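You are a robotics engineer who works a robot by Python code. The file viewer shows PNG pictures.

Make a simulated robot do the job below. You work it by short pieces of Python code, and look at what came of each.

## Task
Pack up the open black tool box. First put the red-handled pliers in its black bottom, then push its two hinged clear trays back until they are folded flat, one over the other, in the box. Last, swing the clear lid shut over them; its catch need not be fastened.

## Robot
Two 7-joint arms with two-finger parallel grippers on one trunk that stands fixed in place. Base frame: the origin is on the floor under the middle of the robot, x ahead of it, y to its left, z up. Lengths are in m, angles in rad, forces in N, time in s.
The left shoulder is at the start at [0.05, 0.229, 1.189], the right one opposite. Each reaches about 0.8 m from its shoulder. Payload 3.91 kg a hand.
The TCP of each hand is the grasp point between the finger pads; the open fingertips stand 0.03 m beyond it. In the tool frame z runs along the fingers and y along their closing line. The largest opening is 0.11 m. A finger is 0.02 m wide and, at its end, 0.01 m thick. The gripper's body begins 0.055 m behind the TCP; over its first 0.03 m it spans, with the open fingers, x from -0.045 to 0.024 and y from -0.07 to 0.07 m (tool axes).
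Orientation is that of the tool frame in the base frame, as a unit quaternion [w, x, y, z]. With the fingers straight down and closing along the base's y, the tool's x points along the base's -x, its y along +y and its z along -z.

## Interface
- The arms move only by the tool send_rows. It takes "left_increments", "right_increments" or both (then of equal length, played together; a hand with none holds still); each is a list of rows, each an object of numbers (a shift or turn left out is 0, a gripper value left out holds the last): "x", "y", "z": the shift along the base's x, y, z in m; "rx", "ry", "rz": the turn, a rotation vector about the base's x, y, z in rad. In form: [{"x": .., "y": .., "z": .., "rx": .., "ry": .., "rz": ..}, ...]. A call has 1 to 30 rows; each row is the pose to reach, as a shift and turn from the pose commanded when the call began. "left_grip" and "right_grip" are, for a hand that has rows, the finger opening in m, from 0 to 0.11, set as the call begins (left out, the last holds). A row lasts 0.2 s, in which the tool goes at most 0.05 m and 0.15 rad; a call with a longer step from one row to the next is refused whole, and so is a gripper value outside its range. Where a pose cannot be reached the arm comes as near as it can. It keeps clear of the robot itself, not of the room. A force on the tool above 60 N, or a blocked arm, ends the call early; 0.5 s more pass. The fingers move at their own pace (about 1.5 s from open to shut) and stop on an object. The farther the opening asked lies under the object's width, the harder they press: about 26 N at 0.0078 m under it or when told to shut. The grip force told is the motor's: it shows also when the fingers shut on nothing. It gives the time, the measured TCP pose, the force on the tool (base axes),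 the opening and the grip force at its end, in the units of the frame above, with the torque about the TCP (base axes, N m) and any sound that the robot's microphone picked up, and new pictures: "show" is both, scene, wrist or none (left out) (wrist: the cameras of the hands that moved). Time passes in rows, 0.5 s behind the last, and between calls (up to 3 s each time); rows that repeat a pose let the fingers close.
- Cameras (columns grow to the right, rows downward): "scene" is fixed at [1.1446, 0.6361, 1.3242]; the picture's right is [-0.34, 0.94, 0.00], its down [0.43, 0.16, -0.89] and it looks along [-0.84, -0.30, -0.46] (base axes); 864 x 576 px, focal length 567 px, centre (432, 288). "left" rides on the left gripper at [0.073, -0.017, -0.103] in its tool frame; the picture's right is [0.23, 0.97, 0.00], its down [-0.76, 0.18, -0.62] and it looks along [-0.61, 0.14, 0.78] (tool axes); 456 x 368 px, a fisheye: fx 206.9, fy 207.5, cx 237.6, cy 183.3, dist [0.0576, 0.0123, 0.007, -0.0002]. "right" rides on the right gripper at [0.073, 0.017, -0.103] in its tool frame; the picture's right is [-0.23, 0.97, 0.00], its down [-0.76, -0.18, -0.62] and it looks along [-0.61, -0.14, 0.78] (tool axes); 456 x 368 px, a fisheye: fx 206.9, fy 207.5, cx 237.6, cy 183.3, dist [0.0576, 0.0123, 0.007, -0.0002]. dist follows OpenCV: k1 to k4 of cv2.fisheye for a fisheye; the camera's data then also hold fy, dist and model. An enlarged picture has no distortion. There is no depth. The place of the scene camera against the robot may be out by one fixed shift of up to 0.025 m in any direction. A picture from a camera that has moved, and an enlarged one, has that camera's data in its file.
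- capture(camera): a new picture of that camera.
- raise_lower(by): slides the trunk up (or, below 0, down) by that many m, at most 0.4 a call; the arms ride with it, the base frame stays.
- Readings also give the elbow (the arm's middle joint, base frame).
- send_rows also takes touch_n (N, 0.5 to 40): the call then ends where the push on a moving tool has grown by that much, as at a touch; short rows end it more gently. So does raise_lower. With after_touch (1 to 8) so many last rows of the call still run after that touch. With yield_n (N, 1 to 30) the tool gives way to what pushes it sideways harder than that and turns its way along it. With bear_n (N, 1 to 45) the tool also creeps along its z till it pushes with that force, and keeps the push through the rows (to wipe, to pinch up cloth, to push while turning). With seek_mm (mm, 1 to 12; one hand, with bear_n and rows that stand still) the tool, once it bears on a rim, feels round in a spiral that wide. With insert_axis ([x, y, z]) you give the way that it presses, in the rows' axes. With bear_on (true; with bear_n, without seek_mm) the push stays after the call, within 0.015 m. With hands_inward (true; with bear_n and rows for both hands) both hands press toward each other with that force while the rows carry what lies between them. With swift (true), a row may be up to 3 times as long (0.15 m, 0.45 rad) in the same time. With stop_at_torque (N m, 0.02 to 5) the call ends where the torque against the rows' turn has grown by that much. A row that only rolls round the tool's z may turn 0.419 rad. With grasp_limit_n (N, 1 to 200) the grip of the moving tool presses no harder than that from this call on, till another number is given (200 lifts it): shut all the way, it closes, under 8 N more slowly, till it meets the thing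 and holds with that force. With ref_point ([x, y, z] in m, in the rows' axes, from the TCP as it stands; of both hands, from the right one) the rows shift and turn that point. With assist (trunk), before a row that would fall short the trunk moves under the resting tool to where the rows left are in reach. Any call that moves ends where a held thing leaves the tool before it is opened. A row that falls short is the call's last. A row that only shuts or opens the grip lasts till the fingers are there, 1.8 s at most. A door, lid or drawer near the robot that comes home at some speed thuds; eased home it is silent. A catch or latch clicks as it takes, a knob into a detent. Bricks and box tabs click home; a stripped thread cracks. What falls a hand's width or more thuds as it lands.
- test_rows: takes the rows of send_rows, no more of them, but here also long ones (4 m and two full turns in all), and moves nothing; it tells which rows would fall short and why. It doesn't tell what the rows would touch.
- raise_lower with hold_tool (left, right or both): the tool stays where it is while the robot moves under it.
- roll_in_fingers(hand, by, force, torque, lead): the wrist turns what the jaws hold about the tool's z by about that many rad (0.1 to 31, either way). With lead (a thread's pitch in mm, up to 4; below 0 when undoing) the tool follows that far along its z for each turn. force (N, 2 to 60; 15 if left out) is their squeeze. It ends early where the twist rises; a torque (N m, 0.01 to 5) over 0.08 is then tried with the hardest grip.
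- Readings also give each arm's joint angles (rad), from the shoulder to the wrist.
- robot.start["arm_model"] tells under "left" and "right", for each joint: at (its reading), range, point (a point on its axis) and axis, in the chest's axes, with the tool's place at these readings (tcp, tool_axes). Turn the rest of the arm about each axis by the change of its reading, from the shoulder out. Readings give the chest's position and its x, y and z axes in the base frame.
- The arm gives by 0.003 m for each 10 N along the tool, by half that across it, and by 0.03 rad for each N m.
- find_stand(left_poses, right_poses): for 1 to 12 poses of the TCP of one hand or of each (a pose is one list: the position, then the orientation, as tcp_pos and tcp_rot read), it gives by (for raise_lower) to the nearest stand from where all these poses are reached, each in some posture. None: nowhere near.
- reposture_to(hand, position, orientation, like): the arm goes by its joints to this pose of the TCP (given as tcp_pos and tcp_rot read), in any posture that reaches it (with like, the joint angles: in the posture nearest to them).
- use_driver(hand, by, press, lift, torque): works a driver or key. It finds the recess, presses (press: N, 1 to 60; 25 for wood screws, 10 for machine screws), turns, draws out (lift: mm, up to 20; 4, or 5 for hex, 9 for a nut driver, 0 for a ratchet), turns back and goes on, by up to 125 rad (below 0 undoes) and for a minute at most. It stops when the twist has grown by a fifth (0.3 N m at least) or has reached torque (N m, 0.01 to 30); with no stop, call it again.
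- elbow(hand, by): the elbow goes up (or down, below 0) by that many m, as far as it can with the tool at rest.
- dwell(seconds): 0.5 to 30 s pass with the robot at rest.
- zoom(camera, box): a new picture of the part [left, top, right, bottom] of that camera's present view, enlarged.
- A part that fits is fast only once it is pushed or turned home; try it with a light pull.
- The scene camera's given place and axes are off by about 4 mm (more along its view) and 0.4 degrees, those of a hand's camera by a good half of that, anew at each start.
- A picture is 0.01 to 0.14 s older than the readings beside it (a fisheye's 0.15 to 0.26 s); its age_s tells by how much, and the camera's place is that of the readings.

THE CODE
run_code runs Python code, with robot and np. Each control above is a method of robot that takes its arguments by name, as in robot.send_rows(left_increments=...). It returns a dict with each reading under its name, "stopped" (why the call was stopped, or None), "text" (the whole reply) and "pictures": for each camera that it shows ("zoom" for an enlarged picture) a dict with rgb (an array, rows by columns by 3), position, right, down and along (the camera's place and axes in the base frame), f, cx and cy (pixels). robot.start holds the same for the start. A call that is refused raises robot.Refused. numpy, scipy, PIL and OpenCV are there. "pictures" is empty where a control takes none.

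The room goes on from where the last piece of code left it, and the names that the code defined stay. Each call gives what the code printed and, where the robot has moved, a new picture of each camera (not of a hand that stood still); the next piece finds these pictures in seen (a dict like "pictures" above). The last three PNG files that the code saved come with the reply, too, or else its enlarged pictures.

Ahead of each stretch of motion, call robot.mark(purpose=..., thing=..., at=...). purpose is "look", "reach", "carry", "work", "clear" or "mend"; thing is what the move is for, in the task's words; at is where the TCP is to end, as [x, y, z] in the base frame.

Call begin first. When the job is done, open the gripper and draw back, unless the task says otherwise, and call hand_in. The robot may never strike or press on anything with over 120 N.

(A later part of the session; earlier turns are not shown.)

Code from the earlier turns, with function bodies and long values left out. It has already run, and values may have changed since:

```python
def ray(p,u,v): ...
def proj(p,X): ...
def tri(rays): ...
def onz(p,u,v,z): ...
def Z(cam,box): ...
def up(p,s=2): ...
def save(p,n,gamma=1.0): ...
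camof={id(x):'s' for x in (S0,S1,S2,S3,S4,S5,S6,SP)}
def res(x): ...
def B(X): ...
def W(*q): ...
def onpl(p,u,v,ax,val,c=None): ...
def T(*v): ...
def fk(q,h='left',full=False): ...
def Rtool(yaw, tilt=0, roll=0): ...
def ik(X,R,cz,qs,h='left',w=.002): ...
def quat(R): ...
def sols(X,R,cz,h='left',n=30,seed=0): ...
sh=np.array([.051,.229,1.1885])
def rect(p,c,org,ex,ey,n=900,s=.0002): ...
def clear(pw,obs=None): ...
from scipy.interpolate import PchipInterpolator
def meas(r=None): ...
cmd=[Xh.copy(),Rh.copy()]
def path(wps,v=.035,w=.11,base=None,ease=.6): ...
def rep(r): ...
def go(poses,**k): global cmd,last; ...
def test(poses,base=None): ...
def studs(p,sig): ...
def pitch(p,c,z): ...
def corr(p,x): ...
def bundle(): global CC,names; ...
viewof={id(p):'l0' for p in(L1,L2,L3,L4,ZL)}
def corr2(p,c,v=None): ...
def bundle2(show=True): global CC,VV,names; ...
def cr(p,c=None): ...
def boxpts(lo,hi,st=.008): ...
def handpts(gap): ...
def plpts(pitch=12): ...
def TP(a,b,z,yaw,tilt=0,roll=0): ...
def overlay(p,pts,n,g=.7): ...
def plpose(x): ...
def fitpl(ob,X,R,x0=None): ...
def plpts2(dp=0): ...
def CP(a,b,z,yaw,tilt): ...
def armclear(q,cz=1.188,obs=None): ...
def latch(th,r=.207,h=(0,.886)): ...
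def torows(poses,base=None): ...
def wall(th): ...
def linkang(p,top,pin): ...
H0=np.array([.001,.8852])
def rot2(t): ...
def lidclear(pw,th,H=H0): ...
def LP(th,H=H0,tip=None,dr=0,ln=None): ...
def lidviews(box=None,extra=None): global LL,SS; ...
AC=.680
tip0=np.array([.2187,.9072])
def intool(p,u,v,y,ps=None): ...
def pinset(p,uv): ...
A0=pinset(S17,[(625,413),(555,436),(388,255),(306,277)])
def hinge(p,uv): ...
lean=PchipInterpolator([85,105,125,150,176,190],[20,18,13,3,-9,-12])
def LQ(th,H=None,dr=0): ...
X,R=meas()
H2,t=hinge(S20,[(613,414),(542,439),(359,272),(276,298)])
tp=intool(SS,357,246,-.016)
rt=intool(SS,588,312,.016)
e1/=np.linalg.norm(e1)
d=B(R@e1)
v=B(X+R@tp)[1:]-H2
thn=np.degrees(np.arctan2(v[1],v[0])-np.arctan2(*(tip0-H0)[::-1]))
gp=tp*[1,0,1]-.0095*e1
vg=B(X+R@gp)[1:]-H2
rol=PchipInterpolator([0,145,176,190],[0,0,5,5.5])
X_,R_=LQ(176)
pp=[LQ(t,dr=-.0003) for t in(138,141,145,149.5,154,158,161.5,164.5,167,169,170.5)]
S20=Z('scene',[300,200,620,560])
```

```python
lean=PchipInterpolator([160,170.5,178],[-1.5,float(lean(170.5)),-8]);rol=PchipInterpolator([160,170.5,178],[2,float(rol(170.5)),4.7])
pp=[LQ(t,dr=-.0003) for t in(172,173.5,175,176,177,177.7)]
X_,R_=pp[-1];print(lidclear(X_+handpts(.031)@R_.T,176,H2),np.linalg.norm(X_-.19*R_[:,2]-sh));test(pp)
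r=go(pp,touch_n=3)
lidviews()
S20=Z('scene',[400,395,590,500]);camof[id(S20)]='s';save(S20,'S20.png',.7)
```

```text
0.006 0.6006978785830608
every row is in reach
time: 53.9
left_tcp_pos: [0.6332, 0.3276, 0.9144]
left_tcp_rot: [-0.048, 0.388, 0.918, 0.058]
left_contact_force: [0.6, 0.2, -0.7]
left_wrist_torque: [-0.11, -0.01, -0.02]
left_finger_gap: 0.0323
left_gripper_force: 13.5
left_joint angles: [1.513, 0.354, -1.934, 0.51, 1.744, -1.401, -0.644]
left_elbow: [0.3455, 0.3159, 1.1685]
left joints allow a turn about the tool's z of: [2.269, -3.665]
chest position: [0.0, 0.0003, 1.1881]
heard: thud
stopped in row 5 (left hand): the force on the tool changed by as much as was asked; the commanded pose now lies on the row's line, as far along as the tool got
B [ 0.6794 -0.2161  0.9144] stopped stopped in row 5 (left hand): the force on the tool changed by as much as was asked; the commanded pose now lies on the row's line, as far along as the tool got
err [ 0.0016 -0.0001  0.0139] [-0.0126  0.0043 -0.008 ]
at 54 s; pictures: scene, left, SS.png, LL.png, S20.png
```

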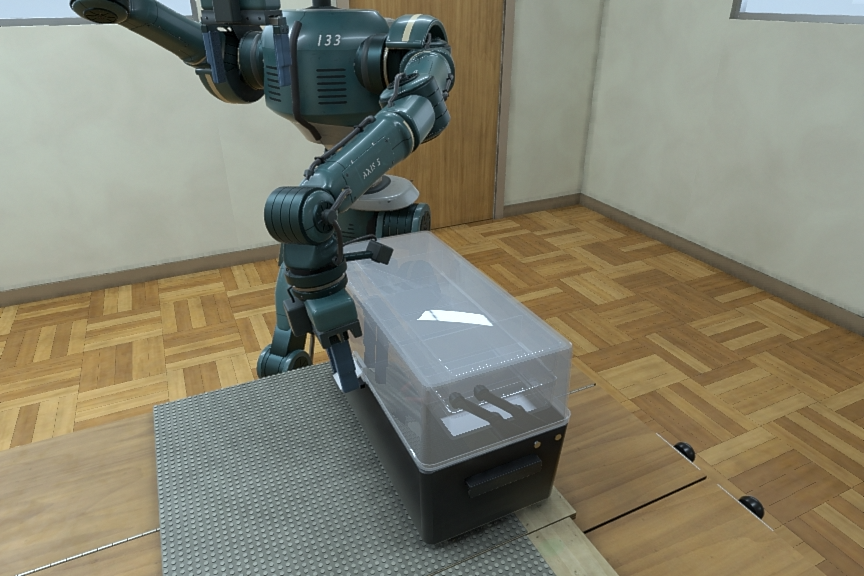

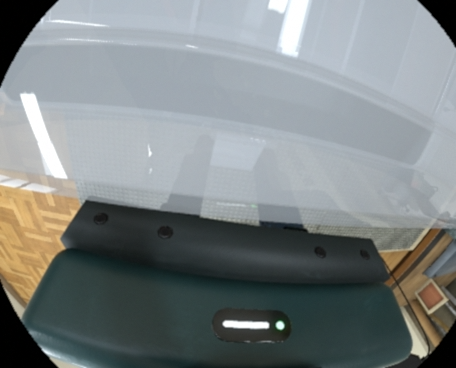

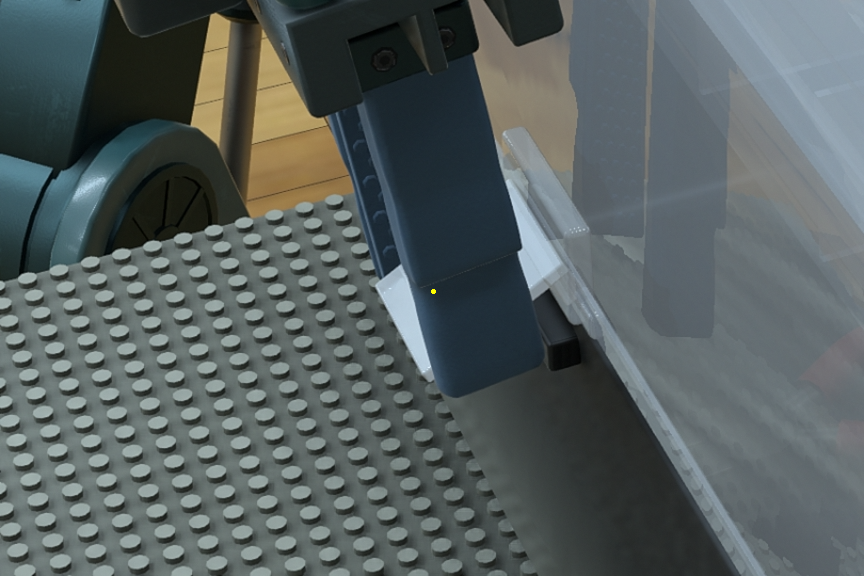

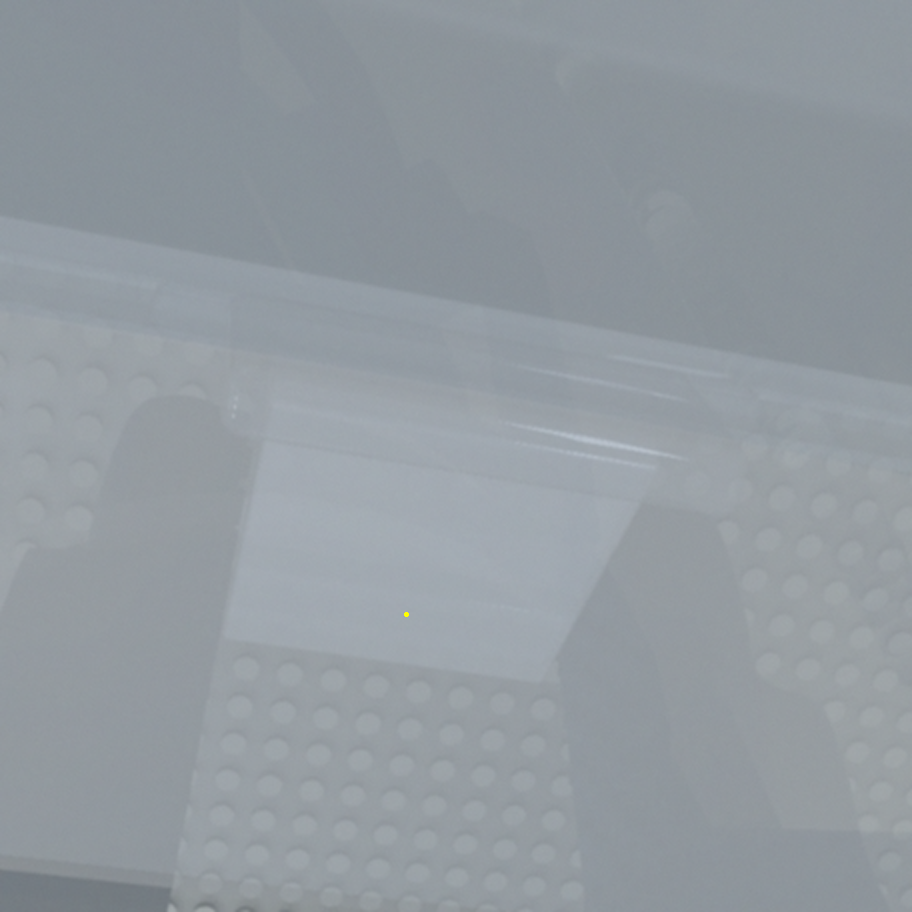

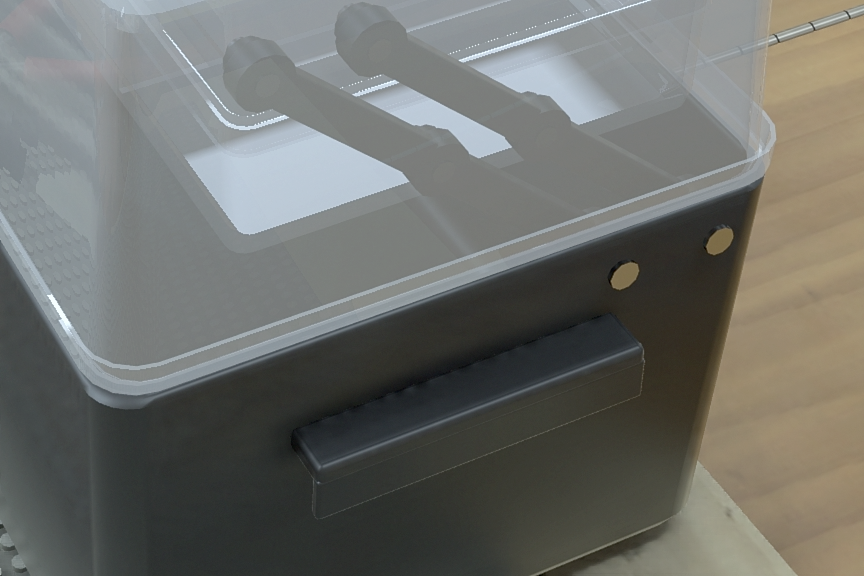

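```python
X,R=cmd
Xe=W(.60,-.215,1.13);Re=Rtool(135,-7,-8)
pp=path([(X+W(-.002,-.005,.035),R),(X+W(-.025,-.014,.11),R),(Xe,Re)],v=.032,ease=.8)
print([lidclear(a+handpts(.056)@b.T,175,H2) for a,b in pp]);test(pp)
robot.mark(purpose='clear',thing='clear lid',at=Xe.tolist())
r=go([tuple(cmd)],left_grip=.056)
assert r['left_finger_gap']>.045
r=go(pp,left_grip=.08)
F1=Z('scene',[295,215,610,560]);save(F1,'F1.png',.75)
F2=Z('scene',[400,395,590,500]);save(F2,'F2.png',.7)
F3=Z('scene',[310,285,450,480]);save(F3,'F3.png',.7)
```

```text
[0.009, 0.012, 0.017, 0.021, 0.024, 0.03, 0.047, 0.067, 0.084, 0.096, 0.103]
every row is in reach
time: 55.1
left_tcp_pos: [0.6332, 0.3278, 0.9144]
left_tcp_rot: [-0.046, 0.388, 0.919, 0.058]
left_contact_force: [-0.3, 0.6, -0.3]
left_mean force: [-0.24, 0.02, -0.81]
left_wrist_torque: [0.0, 0.0, -0.03]
left_finger_gap: 0.0562
left_gripper_force: 0.1
left_joint angles: [1.511, 0.353, -1.93, 0.504, 1.744, -1.401, -0.646]
left_elbow: [0.3451, 0.3196, 1.1667]
left joints allow a turn about the tool's z of: [2.269, -3.665]
chest position: [-0.0002, 0.0005, 1.1881]
B [ 0.6795 -0.216   0.9144] stopped None
err [0.     0.0002 0.    ] [-0.0017 -0.0038  0.0005]
time: 57.7
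left_tcp_pos: [0.5747, 0.2723, 1.1298]
left_tcp_rot: [-0.029, 0.38, 0.92, 0.092]
left_contact_force: [1.4, -0.3, 1.4]
left_wrist_torque: [-0.01, 0.0, -0.01]
left_finger_gap: 0.0802
left_gripper_force: 0.1
left_joint angles: [1.986, 0.545, -1.908, 1.133, 1.763, -1.703, -0.265]
left_elbow: [0.305, 0.373, 1.2959]
left joints allow a turn about the tool's z of: [2.618, -3.316]
chest position: [-0.0003, 0.0005, 1.1878]
B [ 0.5989 -0.2138  1.1298] stopped None
err [-0.0016  0.0001 -0.0002] [ 0.0075 -0.0055  0.0101]
at 58 s; pictures: scene, left, F1.png, F2.png, F3.png
```

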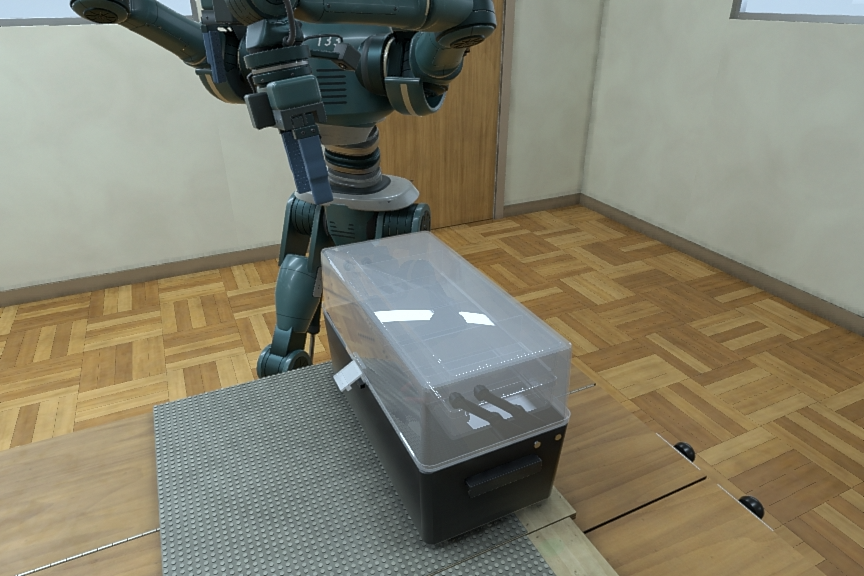

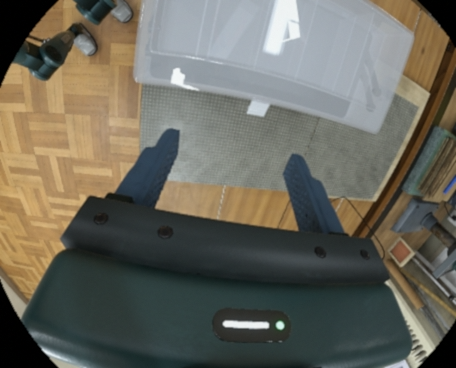

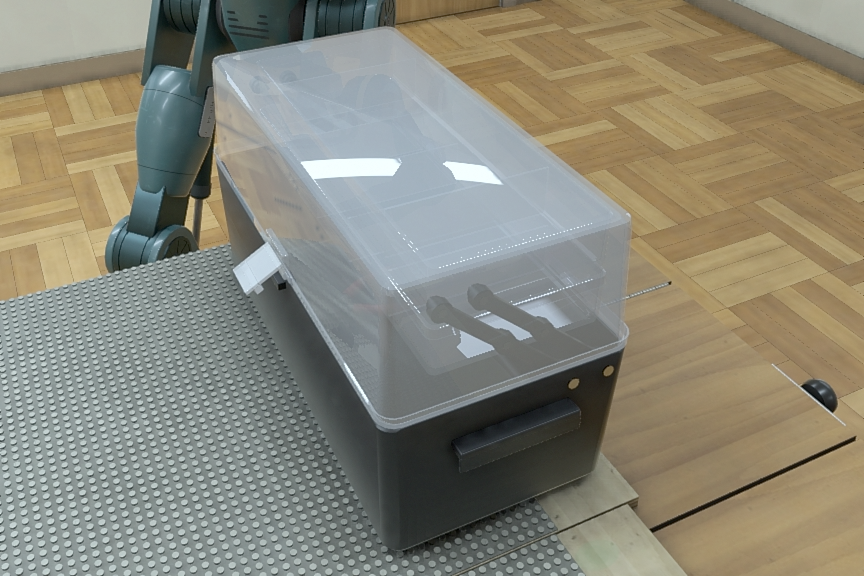

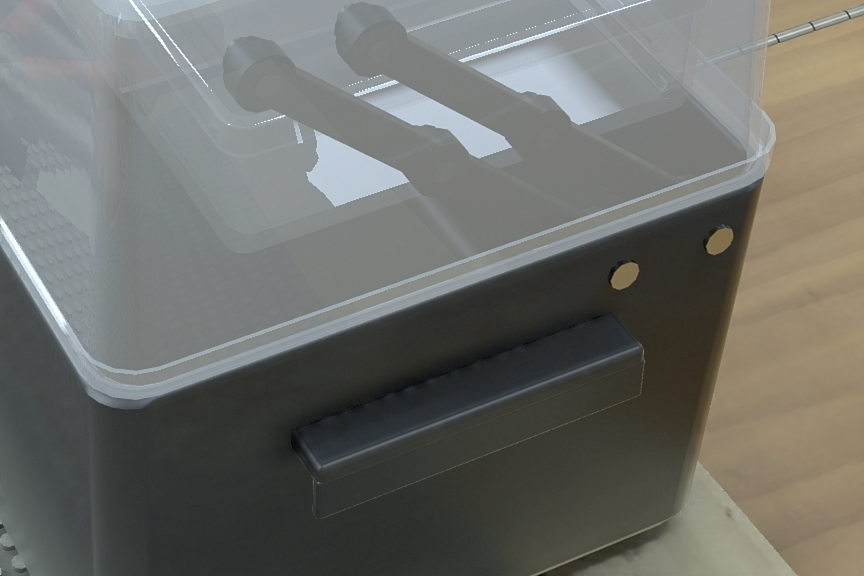

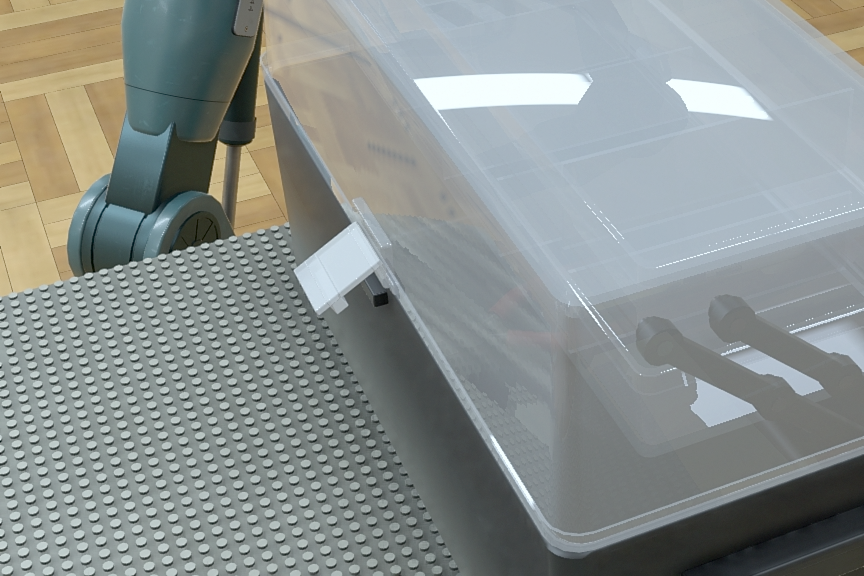

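```python
camof[id(F2)]='s';viewof.pop(id(F2),None)
def slope(a,b,pl):
    d=onpl(F2,*b,0,pl)-onpl(F2,*a,0,pl);return np.degrees(np.arctan2(d[2],d[1]))
print('lid lip',slope((165,366),(742,161),.866),'box rim',slope((160,397),(750,186),.865),'handle',slope((300,428),(608,314),.865))
print('pin shift',onpl(F2,720,240,0,.867)[1:]-A0[0])
```

```text
lid lip -0.023504231717585346 box rim -0.1913234110011971 handle -0.25820556096830116
pin shift [-0.0052  0.002 ]
at 58 s; pictures: none, as the robot has not moved
```

Request:
hand_in()

```text
Handed in.
```

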